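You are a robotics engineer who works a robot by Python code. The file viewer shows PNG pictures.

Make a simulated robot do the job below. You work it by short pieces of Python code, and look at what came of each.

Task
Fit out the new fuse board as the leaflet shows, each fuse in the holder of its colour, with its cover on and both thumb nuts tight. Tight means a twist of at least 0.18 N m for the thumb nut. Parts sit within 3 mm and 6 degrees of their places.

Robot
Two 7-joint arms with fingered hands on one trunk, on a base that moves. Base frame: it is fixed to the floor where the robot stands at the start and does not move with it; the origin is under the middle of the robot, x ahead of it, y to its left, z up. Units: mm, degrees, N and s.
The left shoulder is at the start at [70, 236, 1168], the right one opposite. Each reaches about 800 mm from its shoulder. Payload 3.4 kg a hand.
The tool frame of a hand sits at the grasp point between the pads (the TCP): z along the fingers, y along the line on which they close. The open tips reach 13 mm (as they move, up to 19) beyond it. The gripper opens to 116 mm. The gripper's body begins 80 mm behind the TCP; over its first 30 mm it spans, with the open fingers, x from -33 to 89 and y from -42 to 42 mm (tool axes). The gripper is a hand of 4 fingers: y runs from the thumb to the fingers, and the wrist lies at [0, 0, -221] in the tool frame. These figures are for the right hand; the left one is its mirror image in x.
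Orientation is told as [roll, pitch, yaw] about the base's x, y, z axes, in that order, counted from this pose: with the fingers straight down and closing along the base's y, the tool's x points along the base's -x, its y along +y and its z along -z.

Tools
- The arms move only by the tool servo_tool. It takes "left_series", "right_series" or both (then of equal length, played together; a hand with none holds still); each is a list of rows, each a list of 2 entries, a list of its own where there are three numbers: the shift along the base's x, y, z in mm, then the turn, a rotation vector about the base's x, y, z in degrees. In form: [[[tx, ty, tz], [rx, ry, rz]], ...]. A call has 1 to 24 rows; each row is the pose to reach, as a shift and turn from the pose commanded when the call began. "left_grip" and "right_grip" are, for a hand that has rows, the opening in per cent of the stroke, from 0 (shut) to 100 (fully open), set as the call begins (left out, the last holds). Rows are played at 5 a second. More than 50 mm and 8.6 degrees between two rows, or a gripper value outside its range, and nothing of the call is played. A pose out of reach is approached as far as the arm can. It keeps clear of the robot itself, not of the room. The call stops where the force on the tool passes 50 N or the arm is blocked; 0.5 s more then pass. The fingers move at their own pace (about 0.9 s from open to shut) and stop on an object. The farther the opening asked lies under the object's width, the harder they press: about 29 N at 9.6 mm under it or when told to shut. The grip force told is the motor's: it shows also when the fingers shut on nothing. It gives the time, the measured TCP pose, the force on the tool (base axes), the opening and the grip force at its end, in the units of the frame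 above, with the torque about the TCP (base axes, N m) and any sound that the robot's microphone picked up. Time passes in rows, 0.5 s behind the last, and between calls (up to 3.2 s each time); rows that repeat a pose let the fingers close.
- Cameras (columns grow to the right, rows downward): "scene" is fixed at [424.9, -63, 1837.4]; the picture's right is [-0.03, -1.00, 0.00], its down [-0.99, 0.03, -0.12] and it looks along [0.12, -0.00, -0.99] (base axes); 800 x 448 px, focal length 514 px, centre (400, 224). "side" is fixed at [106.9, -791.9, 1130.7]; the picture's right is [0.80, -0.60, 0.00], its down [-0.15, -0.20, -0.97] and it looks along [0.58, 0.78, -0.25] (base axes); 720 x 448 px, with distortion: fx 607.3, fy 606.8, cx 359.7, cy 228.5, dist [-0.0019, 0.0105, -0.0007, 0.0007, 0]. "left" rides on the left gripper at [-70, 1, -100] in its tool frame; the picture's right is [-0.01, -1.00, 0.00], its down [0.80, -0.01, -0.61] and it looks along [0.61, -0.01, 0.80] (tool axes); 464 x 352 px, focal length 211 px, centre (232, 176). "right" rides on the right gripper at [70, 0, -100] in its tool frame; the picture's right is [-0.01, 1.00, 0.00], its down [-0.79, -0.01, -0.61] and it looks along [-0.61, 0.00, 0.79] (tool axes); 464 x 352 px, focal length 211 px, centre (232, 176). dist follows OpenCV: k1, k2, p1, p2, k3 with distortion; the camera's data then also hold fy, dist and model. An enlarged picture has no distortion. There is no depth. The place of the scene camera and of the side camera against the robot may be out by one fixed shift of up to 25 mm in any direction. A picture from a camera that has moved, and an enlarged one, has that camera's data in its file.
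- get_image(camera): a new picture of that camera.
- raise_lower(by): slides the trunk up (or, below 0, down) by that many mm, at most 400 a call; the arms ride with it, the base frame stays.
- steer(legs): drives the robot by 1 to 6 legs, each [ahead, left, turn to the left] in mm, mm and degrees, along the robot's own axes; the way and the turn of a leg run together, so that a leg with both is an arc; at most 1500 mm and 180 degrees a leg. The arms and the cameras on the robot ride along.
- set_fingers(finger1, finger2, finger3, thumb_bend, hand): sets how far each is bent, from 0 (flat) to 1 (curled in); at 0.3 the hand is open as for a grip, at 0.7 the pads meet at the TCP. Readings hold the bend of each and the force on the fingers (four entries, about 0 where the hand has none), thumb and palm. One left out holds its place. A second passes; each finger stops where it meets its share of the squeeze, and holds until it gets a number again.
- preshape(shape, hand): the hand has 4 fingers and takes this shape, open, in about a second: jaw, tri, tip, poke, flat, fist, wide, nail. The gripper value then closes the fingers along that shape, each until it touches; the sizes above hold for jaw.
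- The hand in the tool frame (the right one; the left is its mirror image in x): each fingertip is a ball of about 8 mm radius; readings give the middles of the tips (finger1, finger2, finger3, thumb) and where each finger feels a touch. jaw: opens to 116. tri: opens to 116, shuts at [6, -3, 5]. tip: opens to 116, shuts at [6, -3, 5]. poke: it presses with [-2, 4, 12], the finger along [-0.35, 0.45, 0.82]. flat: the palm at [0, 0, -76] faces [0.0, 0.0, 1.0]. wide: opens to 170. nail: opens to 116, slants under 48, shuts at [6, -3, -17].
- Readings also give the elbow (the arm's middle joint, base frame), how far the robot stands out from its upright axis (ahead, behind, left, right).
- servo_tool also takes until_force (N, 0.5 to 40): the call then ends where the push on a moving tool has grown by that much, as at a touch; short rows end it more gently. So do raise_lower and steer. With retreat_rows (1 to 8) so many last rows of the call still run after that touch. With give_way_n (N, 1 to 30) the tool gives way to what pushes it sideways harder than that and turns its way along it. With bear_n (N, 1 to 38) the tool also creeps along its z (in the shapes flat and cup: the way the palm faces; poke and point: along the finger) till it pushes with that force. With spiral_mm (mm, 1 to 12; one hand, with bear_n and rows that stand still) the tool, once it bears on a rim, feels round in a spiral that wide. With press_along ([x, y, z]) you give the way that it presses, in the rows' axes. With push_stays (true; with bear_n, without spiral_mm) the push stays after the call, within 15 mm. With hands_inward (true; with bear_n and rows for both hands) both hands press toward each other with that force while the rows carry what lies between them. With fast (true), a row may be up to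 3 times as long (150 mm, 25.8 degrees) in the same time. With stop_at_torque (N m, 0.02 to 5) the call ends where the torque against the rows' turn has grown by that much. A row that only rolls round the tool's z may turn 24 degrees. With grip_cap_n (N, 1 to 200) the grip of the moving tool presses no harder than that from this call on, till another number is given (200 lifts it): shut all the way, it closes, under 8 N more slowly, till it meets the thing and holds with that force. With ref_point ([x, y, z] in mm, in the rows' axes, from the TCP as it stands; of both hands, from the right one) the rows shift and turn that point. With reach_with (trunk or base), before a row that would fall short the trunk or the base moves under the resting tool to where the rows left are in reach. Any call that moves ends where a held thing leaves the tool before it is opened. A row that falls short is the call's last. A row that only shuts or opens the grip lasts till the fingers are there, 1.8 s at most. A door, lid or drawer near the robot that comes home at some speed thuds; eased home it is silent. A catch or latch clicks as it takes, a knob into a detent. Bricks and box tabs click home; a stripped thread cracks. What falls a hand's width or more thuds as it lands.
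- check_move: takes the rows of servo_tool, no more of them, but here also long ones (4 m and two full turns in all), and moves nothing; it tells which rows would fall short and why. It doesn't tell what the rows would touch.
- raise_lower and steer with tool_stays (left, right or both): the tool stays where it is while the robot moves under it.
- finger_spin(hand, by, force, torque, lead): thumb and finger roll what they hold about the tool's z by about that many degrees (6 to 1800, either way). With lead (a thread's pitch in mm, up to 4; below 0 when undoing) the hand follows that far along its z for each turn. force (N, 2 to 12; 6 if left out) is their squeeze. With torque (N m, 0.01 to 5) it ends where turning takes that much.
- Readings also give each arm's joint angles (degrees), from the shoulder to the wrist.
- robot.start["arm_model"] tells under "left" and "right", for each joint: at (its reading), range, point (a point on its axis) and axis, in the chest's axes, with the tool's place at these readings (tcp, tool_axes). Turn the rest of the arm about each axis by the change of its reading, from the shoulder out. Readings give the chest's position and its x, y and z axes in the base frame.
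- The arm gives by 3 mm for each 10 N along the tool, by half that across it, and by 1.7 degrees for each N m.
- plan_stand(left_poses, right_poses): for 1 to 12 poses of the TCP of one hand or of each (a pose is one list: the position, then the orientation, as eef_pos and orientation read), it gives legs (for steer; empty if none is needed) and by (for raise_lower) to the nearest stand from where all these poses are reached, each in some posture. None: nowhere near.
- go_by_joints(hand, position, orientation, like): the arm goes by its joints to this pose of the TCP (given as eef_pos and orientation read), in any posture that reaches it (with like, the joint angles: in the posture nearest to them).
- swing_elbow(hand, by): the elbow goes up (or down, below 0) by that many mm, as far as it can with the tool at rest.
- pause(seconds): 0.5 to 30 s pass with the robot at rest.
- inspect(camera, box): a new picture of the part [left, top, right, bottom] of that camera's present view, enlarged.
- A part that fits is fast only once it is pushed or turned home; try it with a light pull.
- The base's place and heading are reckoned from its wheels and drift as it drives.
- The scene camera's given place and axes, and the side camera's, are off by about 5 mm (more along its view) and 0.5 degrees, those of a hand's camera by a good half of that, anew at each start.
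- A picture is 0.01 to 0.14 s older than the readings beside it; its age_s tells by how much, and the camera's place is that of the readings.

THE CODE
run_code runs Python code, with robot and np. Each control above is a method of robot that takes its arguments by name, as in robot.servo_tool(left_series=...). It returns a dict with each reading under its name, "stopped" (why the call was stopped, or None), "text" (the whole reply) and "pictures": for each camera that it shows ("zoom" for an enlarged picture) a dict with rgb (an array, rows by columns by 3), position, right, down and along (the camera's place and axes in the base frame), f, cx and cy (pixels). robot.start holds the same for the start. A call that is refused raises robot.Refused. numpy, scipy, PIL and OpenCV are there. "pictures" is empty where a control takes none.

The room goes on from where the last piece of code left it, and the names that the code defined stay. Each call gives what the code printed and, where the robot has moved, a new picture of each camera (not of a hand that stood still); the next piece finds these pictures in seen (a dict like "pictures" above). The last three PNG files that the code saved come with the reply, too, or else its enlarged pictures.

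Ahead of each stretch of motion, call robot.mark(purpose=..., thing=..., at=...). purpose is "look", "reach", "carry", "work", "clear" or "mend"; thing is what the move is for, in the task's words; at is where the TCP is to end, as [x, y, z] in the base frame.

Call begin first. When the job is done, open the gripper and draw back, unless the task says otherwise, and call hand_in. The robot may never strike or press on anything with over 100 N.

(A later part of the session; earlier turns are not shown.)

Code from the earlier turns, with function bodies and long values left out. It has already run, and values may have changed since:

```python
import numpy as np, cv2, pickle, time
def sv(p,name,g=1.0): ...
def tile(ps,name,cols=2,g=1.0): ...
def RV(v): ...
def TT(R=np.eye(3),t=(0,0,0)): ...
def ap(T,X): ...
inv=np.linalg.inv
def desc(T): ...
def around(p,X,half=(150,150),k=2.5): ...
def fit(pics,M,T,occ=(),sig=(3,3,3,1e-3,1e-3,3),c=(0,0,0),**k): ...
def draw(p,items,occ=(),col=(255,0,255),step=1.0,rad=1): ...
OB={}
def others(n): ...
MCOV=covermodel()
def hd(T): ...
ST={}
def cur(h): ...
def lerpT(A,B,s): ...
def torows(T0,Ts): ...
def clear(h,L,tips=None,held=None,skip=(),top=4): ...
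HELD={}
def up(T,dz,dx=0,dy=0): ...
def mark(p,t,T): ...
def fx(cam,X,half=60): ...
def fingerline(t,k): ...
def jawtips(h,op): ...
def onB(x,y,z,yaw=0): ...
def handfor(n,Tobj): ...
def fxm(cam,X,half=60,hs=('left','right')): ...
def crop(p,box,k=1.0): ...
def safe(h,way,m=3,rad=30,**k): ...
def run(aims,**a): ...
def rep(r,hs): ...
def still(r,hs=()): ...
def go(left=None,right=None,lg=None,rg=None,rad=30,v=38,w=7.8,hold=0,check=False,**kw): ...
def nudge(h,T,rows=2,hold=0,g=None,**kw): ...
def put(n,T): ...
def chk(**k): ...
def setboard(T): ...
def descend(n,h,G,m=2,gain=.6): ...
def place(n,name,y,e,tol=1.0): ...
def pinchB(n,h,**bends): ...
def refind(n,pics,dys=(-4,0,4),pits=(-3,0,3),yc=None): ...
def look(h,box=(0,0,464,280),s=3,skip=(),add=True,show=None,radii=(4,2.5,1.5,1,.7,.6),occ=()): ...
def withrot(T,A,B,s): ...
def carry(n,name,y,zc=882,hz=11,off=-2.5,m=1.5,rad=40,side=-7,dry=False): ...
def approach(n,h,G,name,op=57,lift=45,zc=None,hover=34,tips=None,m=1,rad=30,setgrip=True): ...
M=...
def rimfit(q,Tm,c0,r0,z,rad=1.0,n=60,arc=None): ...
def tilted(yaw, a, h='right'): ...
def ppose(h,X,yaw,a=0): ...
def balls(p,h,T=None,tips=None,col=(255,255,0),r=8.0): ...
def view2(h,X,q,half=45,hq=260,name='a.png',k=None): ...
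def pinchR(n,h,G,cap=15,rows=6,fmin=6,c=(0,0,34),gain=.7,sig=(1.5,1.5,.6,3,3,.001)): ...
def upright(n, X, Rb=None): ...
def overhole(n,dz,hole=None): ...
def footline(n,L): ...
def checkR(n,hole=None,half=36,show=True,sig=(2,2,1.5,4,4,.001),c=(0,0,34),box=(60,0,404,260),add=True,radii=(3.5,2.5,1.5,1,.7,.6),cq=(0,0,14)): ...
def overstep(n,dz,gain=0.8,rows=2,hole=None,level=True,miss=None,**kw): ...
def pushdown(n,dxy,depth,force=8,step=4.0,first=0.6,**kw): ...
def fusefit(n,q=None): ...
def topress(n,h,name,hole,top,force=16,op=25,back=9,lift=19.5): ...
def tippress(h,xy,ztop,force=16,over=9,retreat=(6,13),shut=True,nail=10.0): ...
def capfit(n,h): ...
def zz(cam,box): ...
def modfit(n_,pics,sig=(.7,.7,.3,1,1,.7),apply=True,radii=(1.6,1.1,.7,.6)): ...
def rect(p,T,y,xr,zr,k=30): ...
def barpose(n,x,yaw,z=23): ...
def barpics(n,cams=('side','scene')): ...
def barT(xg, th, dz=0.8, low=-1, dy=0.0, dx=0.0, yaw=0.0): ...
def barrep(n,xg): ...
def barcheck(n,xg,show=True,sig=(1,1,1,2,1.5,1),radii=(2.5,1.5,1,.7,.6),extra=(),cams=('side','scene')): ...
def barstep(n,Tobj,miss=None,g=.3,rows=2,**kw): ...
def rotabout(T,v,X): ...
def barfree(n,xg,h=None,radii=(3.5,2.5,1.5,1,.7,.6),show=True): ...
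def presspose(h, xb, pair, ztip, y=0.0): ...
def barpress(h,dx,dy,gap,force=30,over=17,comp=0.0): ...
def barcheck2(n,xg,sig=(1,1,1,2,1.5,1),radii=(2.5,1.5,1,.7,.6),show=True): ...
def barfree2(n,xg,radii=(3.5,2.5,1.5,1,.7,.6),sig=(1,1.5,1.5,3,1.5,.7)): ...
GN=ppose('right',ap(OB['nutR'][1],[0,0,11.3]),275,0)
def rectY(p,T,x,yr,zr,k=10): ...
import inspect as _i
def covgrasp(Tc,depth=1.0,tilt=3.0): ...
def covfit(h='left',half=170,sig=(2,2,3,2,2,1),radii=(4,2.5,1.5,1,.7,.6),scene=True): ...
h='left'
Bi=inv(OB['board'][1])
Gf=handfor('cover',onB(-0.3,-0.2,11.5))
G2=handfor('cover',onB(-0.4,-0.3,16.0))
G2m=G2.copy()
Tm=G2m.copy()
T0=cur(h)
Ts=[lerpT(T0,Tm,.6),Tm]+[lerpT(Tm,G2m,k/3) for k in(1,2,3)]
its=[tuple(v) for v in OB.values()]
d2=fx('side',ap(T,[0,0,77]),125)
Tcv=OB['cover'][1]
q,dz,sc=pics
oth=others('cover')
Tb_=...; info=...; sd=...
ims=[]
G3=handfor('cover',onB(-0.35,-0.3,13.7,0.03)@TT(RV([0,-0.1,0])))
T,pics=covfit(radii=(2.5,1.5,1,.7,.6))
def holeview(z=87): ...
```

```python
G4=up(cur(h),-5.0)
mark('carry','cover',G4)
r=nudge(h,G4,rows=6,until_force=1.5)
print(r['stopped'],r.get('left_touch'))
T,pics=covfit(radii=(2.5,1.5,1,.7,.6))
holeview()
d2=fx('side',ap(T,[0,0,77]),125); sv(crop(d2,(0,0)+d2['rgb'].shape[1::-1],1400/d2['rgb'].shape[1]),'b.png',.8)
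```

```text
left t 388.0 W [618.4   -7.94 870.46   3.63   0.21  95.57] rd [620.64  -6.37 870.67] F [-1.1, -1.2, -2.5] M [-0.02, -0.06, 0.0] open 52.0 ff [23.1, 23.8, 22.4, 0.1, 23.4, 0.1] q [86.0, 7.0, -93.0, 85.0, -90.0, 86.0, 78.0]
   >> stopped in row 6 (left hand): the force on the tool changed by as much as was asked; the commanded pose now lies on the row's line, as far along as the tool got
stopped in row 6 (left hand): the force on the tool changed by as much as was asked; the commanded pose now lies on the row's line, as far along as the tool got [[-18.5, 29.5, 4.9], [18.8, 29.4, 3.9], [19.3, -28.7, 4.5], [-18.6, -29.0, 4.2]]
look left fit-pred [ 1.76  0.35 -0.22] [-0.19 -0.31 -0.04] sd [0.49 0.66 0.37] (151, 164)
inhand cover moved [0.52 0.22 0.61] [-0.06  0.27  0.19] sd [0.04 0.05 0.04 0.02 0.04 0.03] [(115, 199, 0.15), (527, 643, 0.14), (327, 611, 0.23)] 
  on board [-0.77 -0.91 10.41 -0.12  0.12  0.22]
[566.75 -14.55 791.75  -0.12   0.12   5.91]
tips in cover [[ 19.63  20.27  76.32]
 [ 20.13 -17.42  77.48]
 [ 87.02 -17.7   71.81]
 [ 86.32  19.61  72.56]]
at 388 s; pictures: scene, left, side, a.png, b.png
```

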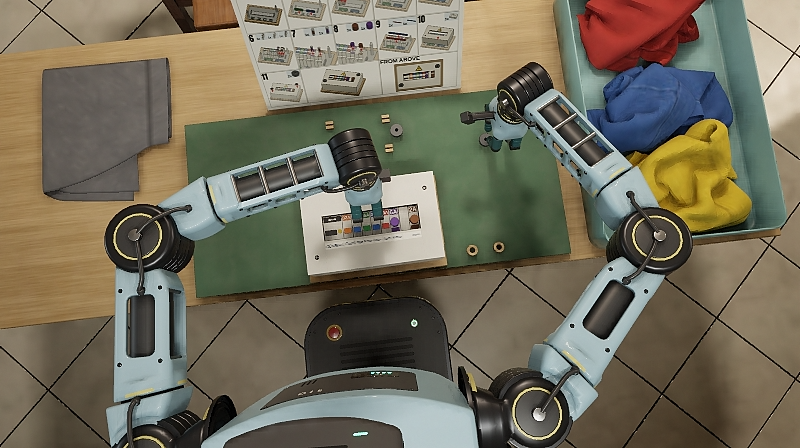

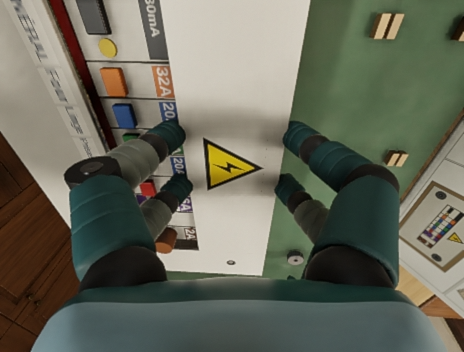

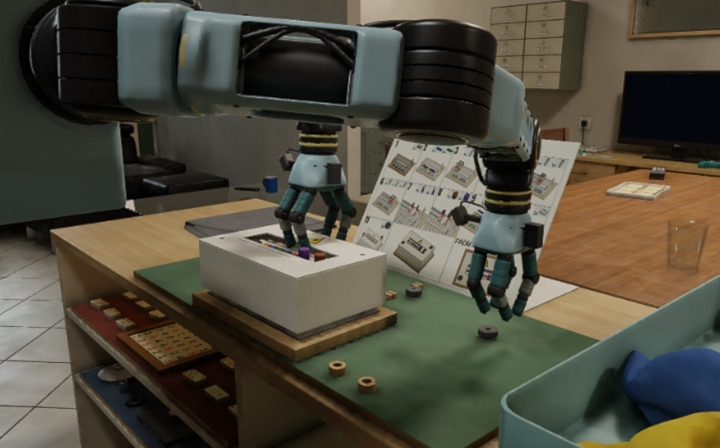

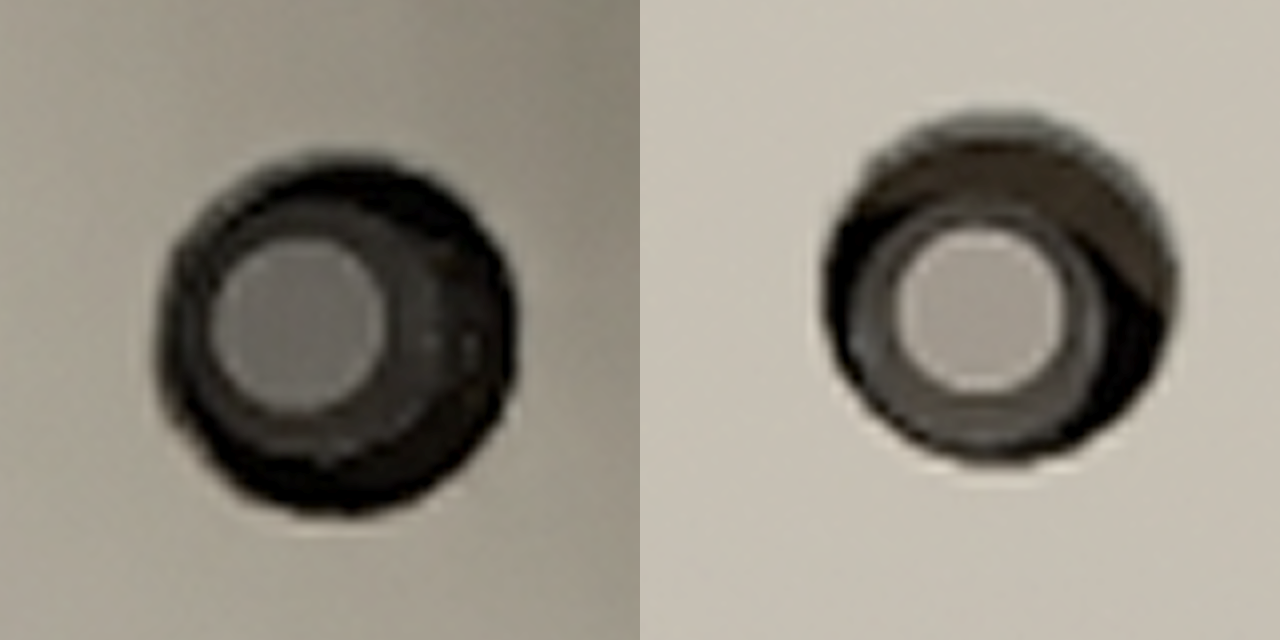

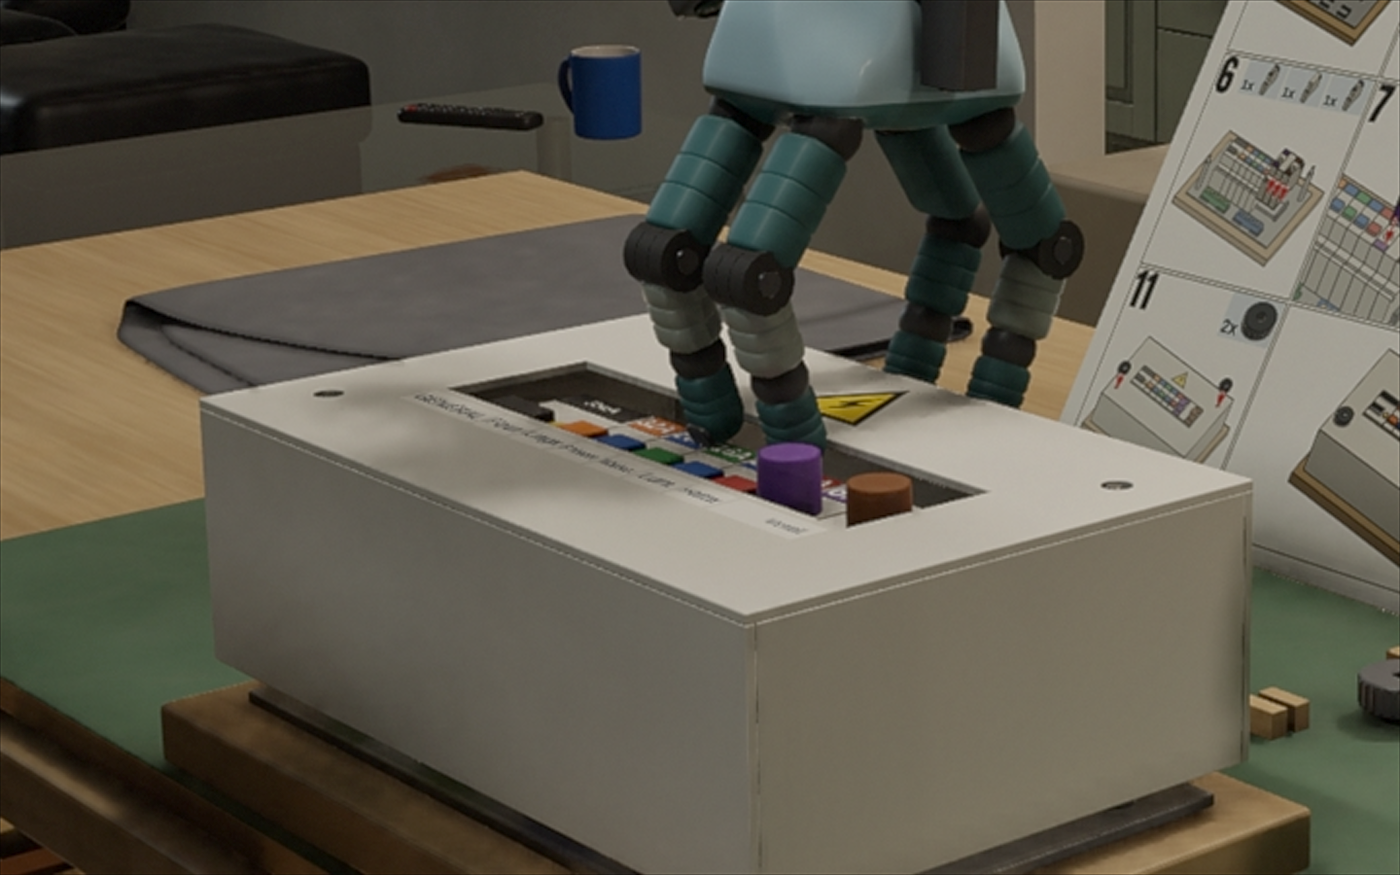

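```python
T0=cur(h); T1=up(T0,32)
Ts=[T0,up(T0,3),up(T0,14),up(T0,26),T1]
mark('clear','cover',T1)
r=run({h:T1},left_series=torows(T0,Ts),left_grip=66/1.16)
put('cover',onB(0,-0.5,-3.5,0.1))
X=ap(OB['cover'][1],[0,0,45]); dz=fxm('side',X,170); sc=fxm('scene',X+[0,0,30],170)
Tn,sd,info=fit([dz,sc],MCOV,OB['cover'][1],others('cover'),sig=(1,1,4,2,2,.5),c=(0,0,77),step=3,radii=(6,4,2.5,1.5,1,.7,.6))
print(desc(Bi@Tn),sd,info); OB['cover'][1]=Tn
d2=fx('side',ap(Tn,[0,0,45]),170); sv(crop(d2,(0,0)+d2['rgb'].shape[1::-1],1600/d2['rgb'].shape[1]),'b.png',.8)
d2=fx('scene',ap(Tn,[0,0,77]),150); sv(crop(d2,(0,0)+d2['rgb'].shape[1::-1],1400/d2['rgb'].shape[1]),'a.png',.9)
```

```text
left t 390.1 W [620.16  -7.59 902.24   3.34   0.43  95.53] rd [619.74  -4.16 903.27] F [-0.5, 0.6, -0.4] M [0.03, -0.03, -0.01] open 64.8 ff [0.0, 0.0, 0.0, 0.1, 0.0, 0.1] q [89.0, 8.0, -91.0, 86.0, -87.0, 89.0, 78.0]
[-0.63 -0.08 -2.97  0.11 -0.28 -0.05] [0.05 0.05 0.05 0.03 0.04 0.03] [(446, 582, 0.2), (342, 536, 0.17)]
at 390 s; pictures: scene, left, side, b.png, a.png
```

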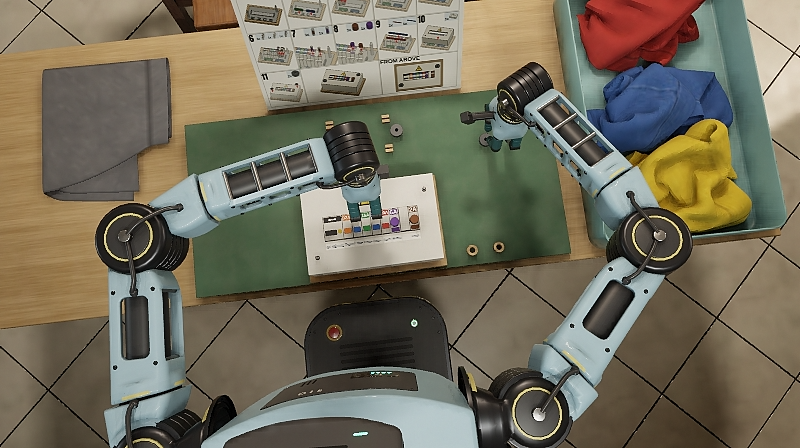

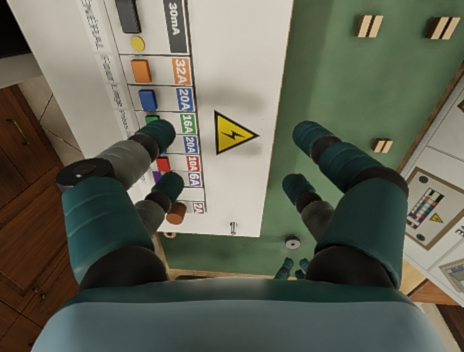

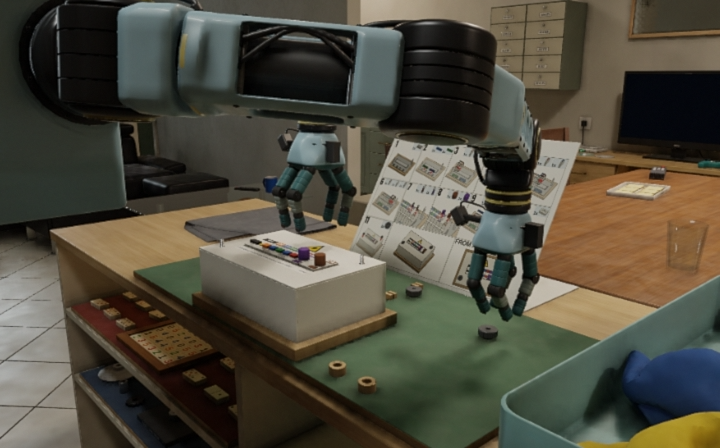

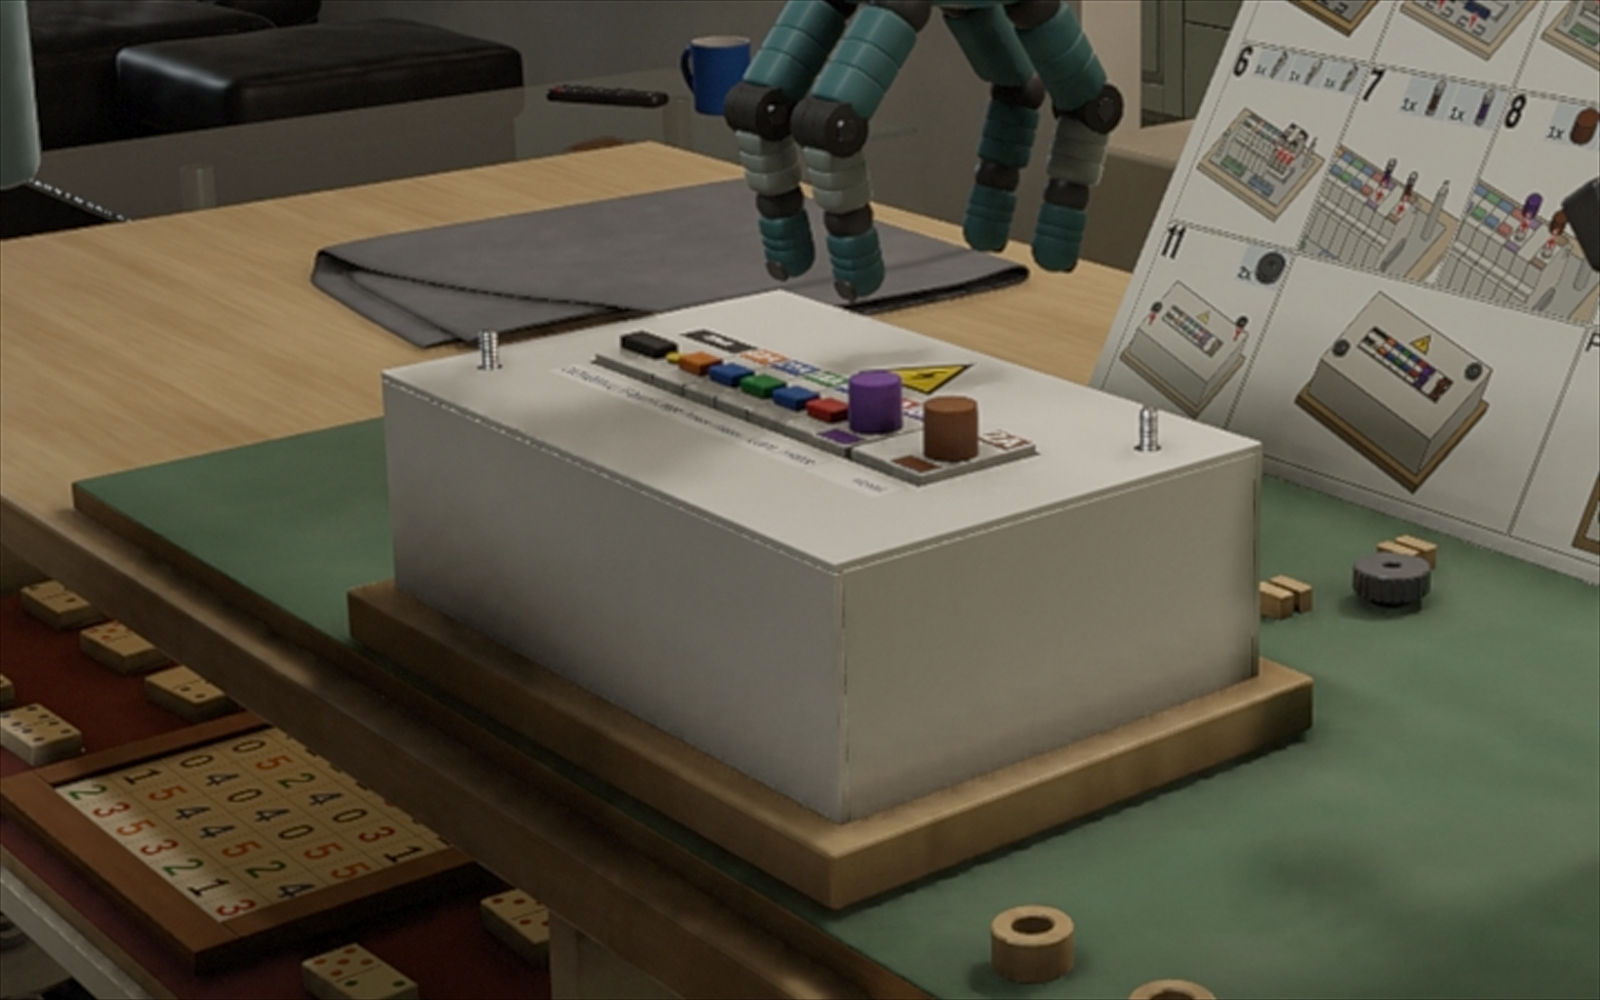

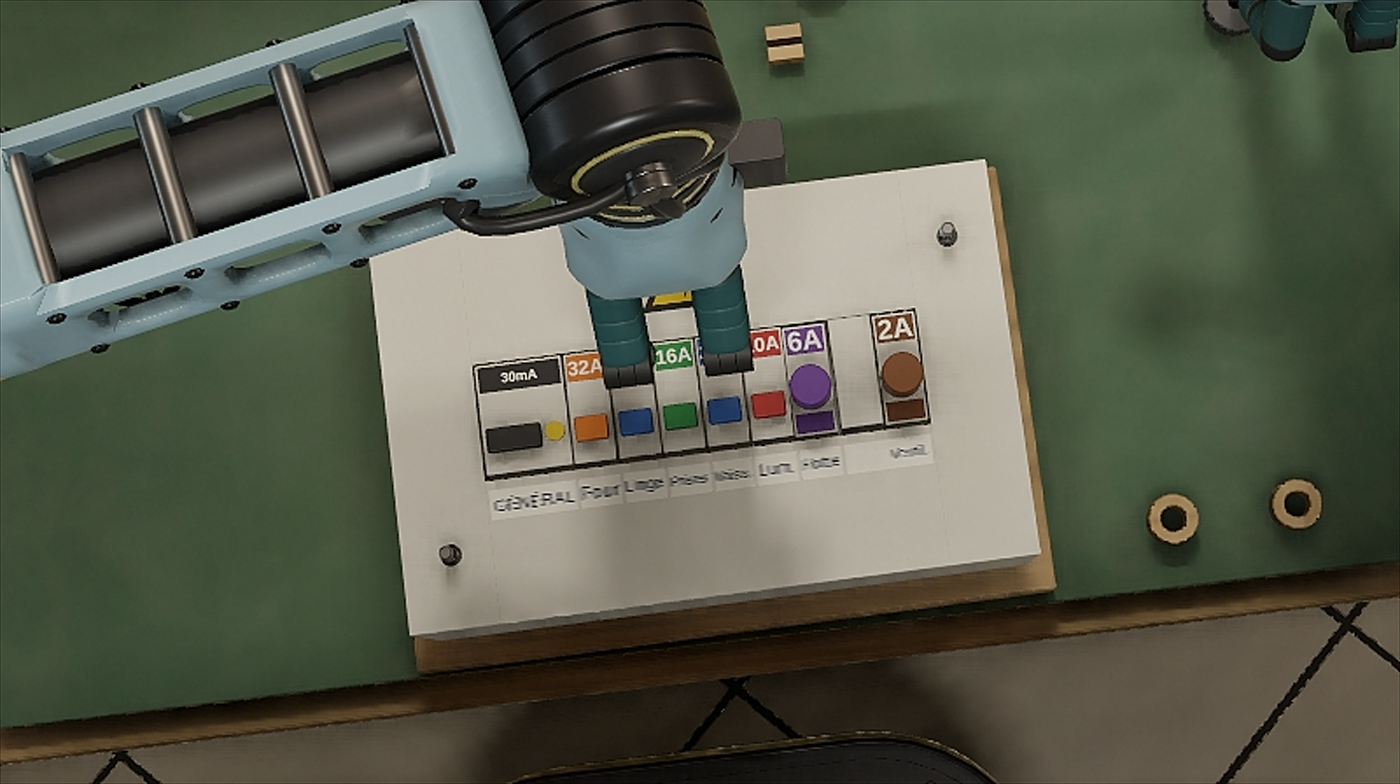

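```python
ims=[]
its=[tuple(v) for v in OB.values()]
for X in([-81.5,-128.3,0],[81.5,-128.3,0],[-81.5,128.3,0],[52,-108,80]):
    Xw=ap(OB['cover'][1],X); p=fx('side',Xw,22); a=around(p,Xw,(70,50),4.4); ims.append(a)
tile(ims,'a.png',g=.6)
tile([draw(a,its,step=1) for a in ims],'b.png',g=.6)
M=OB['board'][0]; print(type(M), M.keys() if isinstance(M,dict) else len(M))
```

```text
Traceback (most recent call last):
  File "code191", line 7, in <module>
    M=OB['board'][0]; print(type(M), M.keys() if isinstance(M,dict) else len(M))
                                                                         ~~~^^^
TypeError: object of type 'Model' has no len()
at 390 s; pictures: a.png, b.png
```

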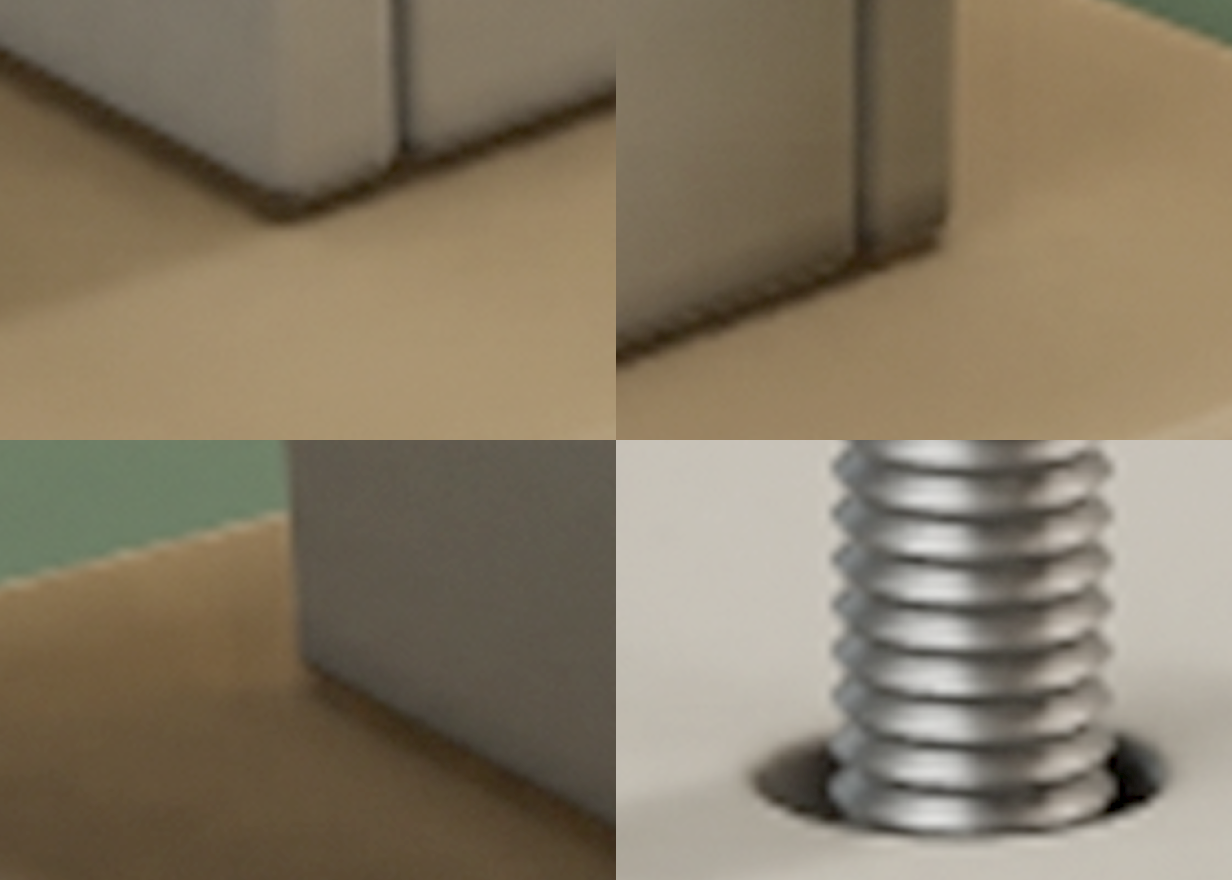

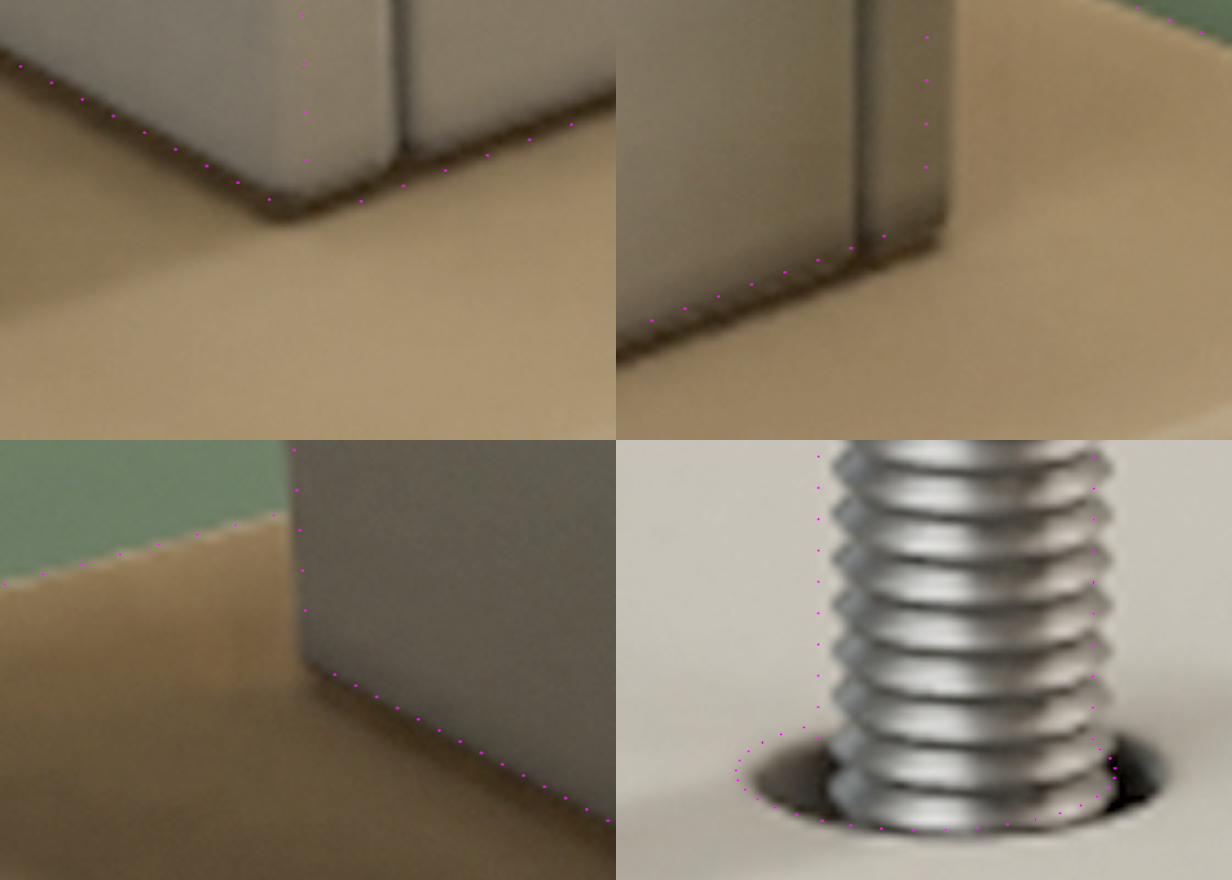

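```python
OB['cover'][1]=onB(-0.25,-0.15,-3.05,0)
mark('reach','thumb nut',GN)
r=still(robot.preshape(shape='tip',hand='right'),['right']); print(r['right_fingertips'],r['right_bend'],r['right_opening'])
print(desc(OB['nutR'][1]),desc(OB['nutL'][1]))
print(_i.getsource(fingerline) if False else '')
d2=fx('side',cur('right')[:3,3]-[0,0,0],90); sv(crop(d2,(0,0)+d2['rgb'].shape[1::-1],1200/d2['rgb'].shape[1]),'b.png',.7)
```

```text
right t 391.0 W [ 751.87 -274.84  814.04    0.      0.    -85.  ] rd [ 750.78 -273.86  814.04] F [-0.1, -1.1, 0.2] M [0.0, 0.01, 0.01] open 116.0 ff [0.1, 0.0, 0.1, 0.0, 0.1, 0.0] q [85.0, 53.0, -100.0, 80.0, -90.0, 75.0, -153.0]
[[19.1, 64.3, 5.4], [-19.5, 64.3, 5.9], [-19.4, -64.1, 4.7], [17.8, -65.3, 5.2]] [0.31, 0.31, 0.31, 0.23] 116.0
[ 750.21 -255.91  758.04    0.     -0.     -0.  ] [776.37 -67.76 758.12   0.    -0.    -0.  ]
at 391 s; pictures: scene, right, side, b.png
```

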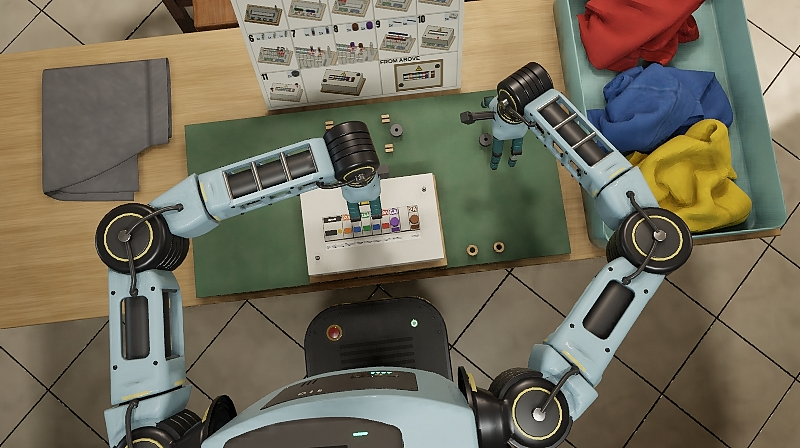

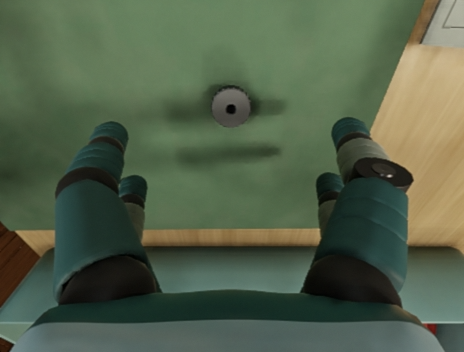

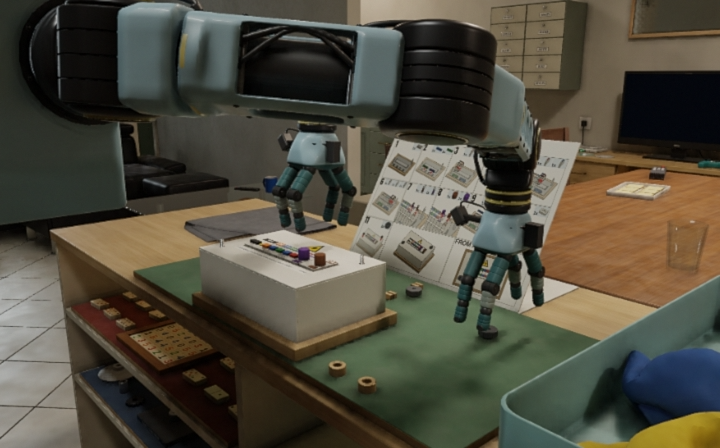

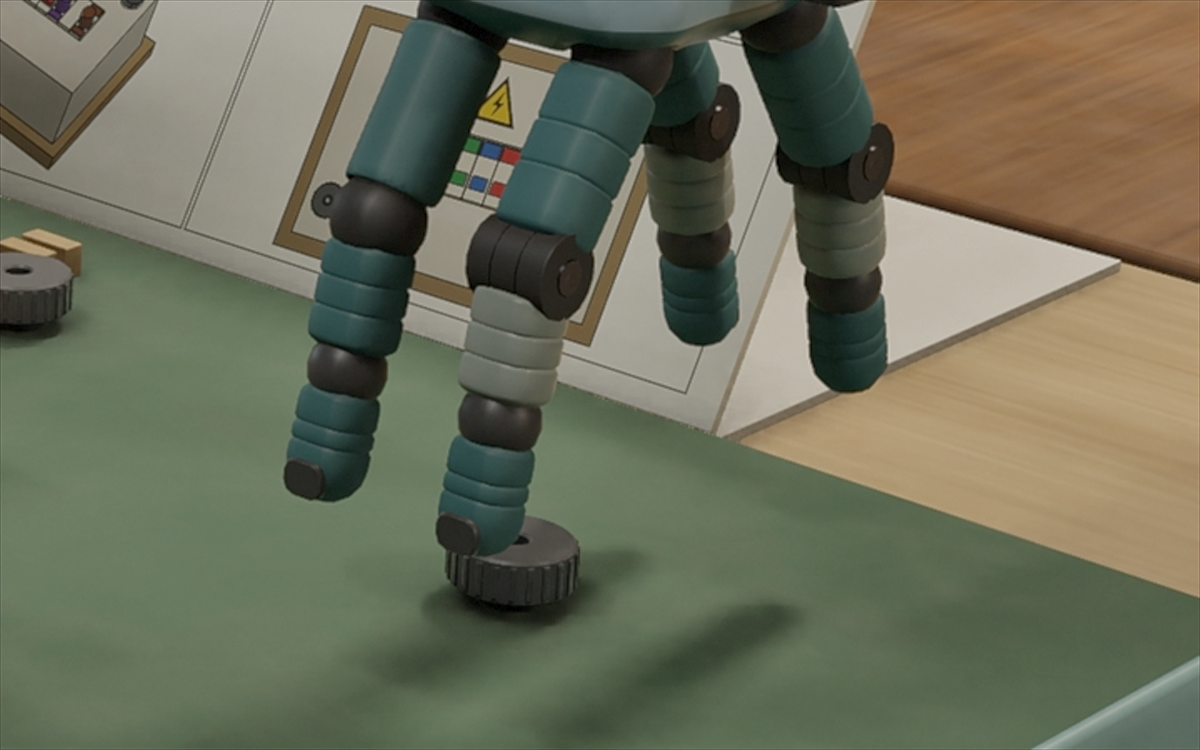

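```python
q=look('right',box=(0,0,464,280),s=3,add=False); print(hd(cur('right')),ST['right_rd'][:3,3], hd(GN))
ST['right_fit']=None if False else ST['right_fit']
PL=withrot(TT(t=[520,330,960]),cur('left')) if False else cur('left').copy(); PL[:3,3]=[520,330,960]
wayL=[up(cur('left'),35,-5,20),PL]
safe('left',wayL,m=8,skip=['mat']); chk(left=wayL)
```

```text
look right fit-pred [ 0.93 -1.4  -2.98] [ 0.01 -0.03  0.01] sd [0.77 0.82 1.05] (61, 78)
[ 751.99 -276.03  809.79   -0.03   -0.06  -84.83] [ 753.  -272.9  817.7] [ 751.87 -274.84  774.04    0.      0.    -85.  ]
clear [(26.8, 'capP', 'f2', 0.0), (31.0, 'toggles', 'f1', 0.0), (32.4, 'blue1', 'f1', 0.0), (32.6, 'green', 'f1', 0.0)]
every row is in reach
at 391 s; pictures: scene, side, 2855_zoom.png, 2856_zoom.png, 2857_zoom.png
```

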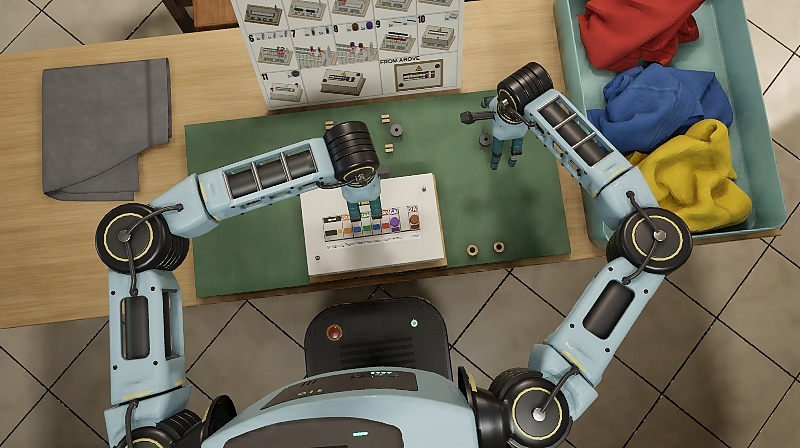

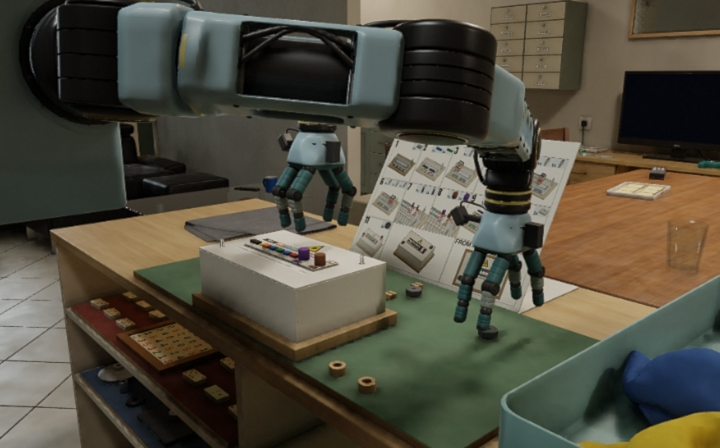

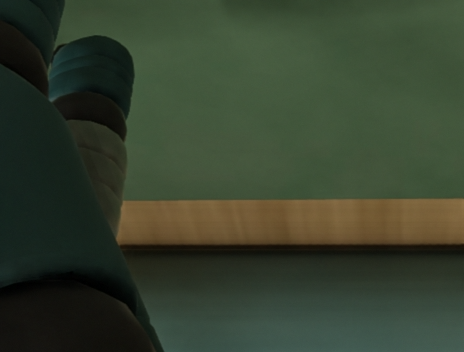

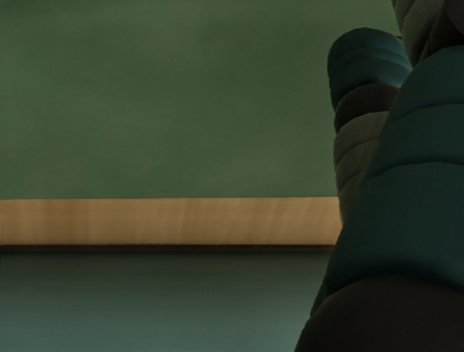

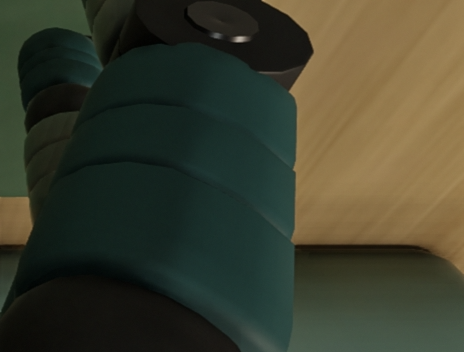

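```python
T=cur('right').copy(); T[:3,3]=[751.9,-275.3,812.5]; ST['right_fit']=T
P=up(GN,15)
mark('reach','thumb nut',GN)
r=go(left=wayL,right=[P],rg=42,rad=25,v=40)
print(r['right_fingertips'],r['right_bend'])
h='right'
Tb4=cur(h).copy()
q=look(h,box=(60,0,404,260),s=4,add=False); print(hd(cur(h)),hd(Tb4))
X=ap(OB['nutR'][1],[0,0,12]); view2(h,X,q,half=50,hq=330)
```

```text
left t 394.5 W [520.   330.   960.     3.34   0.43  95.53] rd [520.99 332.34 961.1 ] F [0.3, 0.3, 0.4] M [0.02, -0.02, -0.03] open 64.8 ff [0.0, 0.0, 0.1, 0.0, 0.0, 0.1] q [91.0, 80.0, -81.0, 128.0, -81.0, 100.0, 49.0]
right t 394.5 W [ 751.87 -274.84  789.04    0.      0.    -85.  ] rd [ 749.29 -274.06  789.44] F [0.6, -0.6, 0.1] M [-0.01, -0.03, 0.02] open 42.7 ff [0.1, 0.1, 0.1, 0.1, 0.0, 0.1] q [82.0, 52.0, -101.0, 78.0, -91.0, 73.0, -153.0]
[[19.6, 29.5, 3.6], [-19.0, 29.3, 3.8], [-19.0, -27.7, 3.6], [18.6, -29.4, 3.8]] [0.56, 0.56, 0.56, 0.55]
look right fit-pred [ 0.64 -2.56 -3.97] [ 0.01 -0.    0.  ] sd [0.67 0.7  0.92] (65, 78)
[ 751.8  -276.33  785.11   -0.17   -0.06  -84.92] [ 751.87 -274.84  789.04    0.      0.    -85.  ]
at 394 s; pictures: scene, right, left, side, a.png
```

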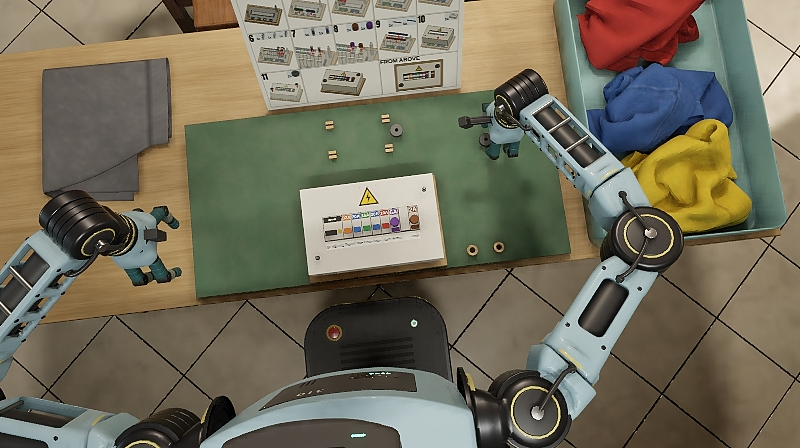

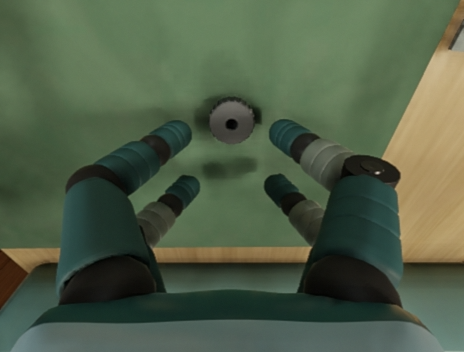

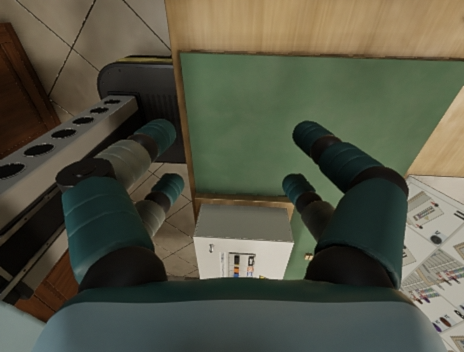

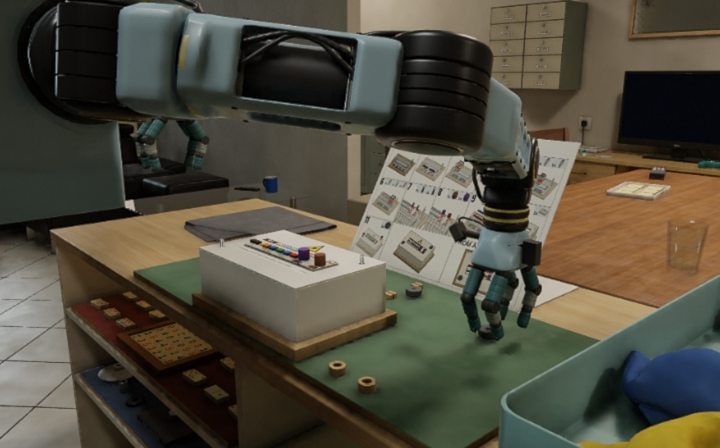

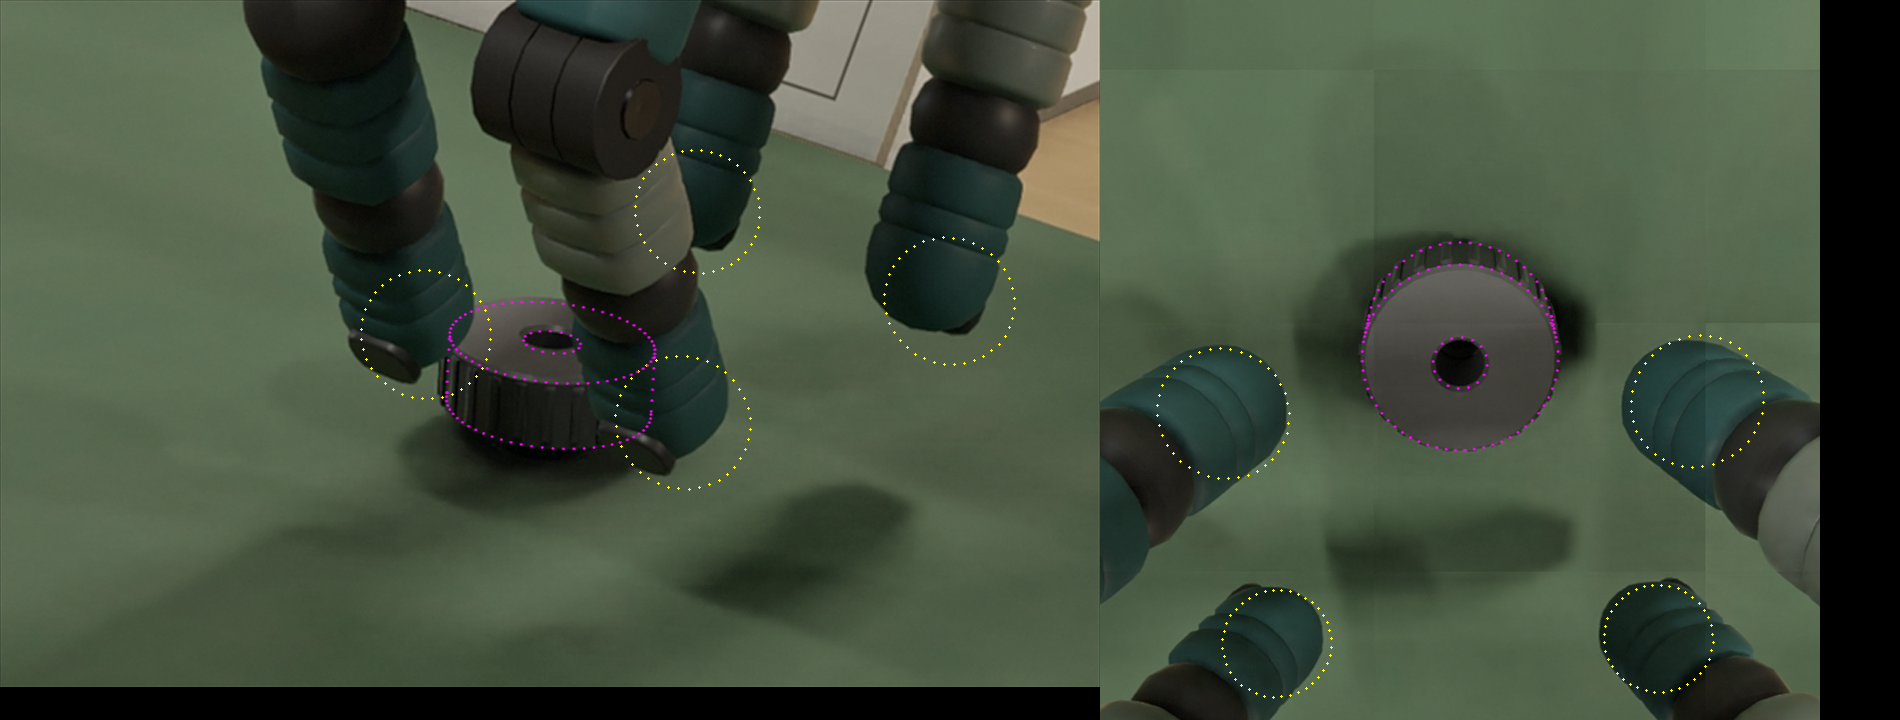

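```python
T=cur('right').copy(); T[:3,3]=[751.6,-274.8,788.5]; ST['right_fit']=T
def npose(X,yaw):   # nut origin X (its bottom), ball centres 11.2 above it
    G=ppose('right',[0,0,0],yaw,0); G[:3,3]=np.asarray(X,float)+[0,0,11.2+5.2]; return G
GN=npose(OB['nutR'][1][:3,3],275); print(hd(GN))
mark('reach','thumb nut',GN)
r=go(right=[up(GN,7),GN],rg=30,rad=6,v=7)
print(r['right_fingertips'])
Tb4=cur(h).copy()
q=look(h,box=(60,0,404,260),s=4,add=False); print(hd(cur(h)),hd(Tb4))
X=ap(OB['nutR'][1],[0,0,12]); view2(h,X,q,half=50,hq=330)
```

```text
[ 750.21 -255.91  774.44    0.      0.    -85.  ]
right t 395.9 W [ 750.21 -255.91  774.44    0.      0.    -85.  ] rd [ 748.79 -254.37  777.04] F [0.0, 1.0, 0.1] M [-0.02, -0.01, -0.01] open 29.8 ff [0.1, 0.0, 0.0, 0.1, 0.0, 0.0] q [81.0, 49.0, -101.0, 78.0, -92.0, 71.0, -151.0]
[[19.2, 23.3, 5.2], [-19.6, 22.8, 3.6], [-19.0, -22.9, 4.1], [18.5, -23.5, 4.9]]
look right fit-pred [-0.44 -3.68 -3.72] [ 0.   -0.01 -0.01] sd [0.65 0.66 0.9 ] (67, 80)
[ 750.27 -256.8   773.29   -0.09   -0.11  -84.93] [ 750.21 -255.91  774.44    0.      0.    -85.  ]
at 396 s; pictures: scene, right, side, a.png
```

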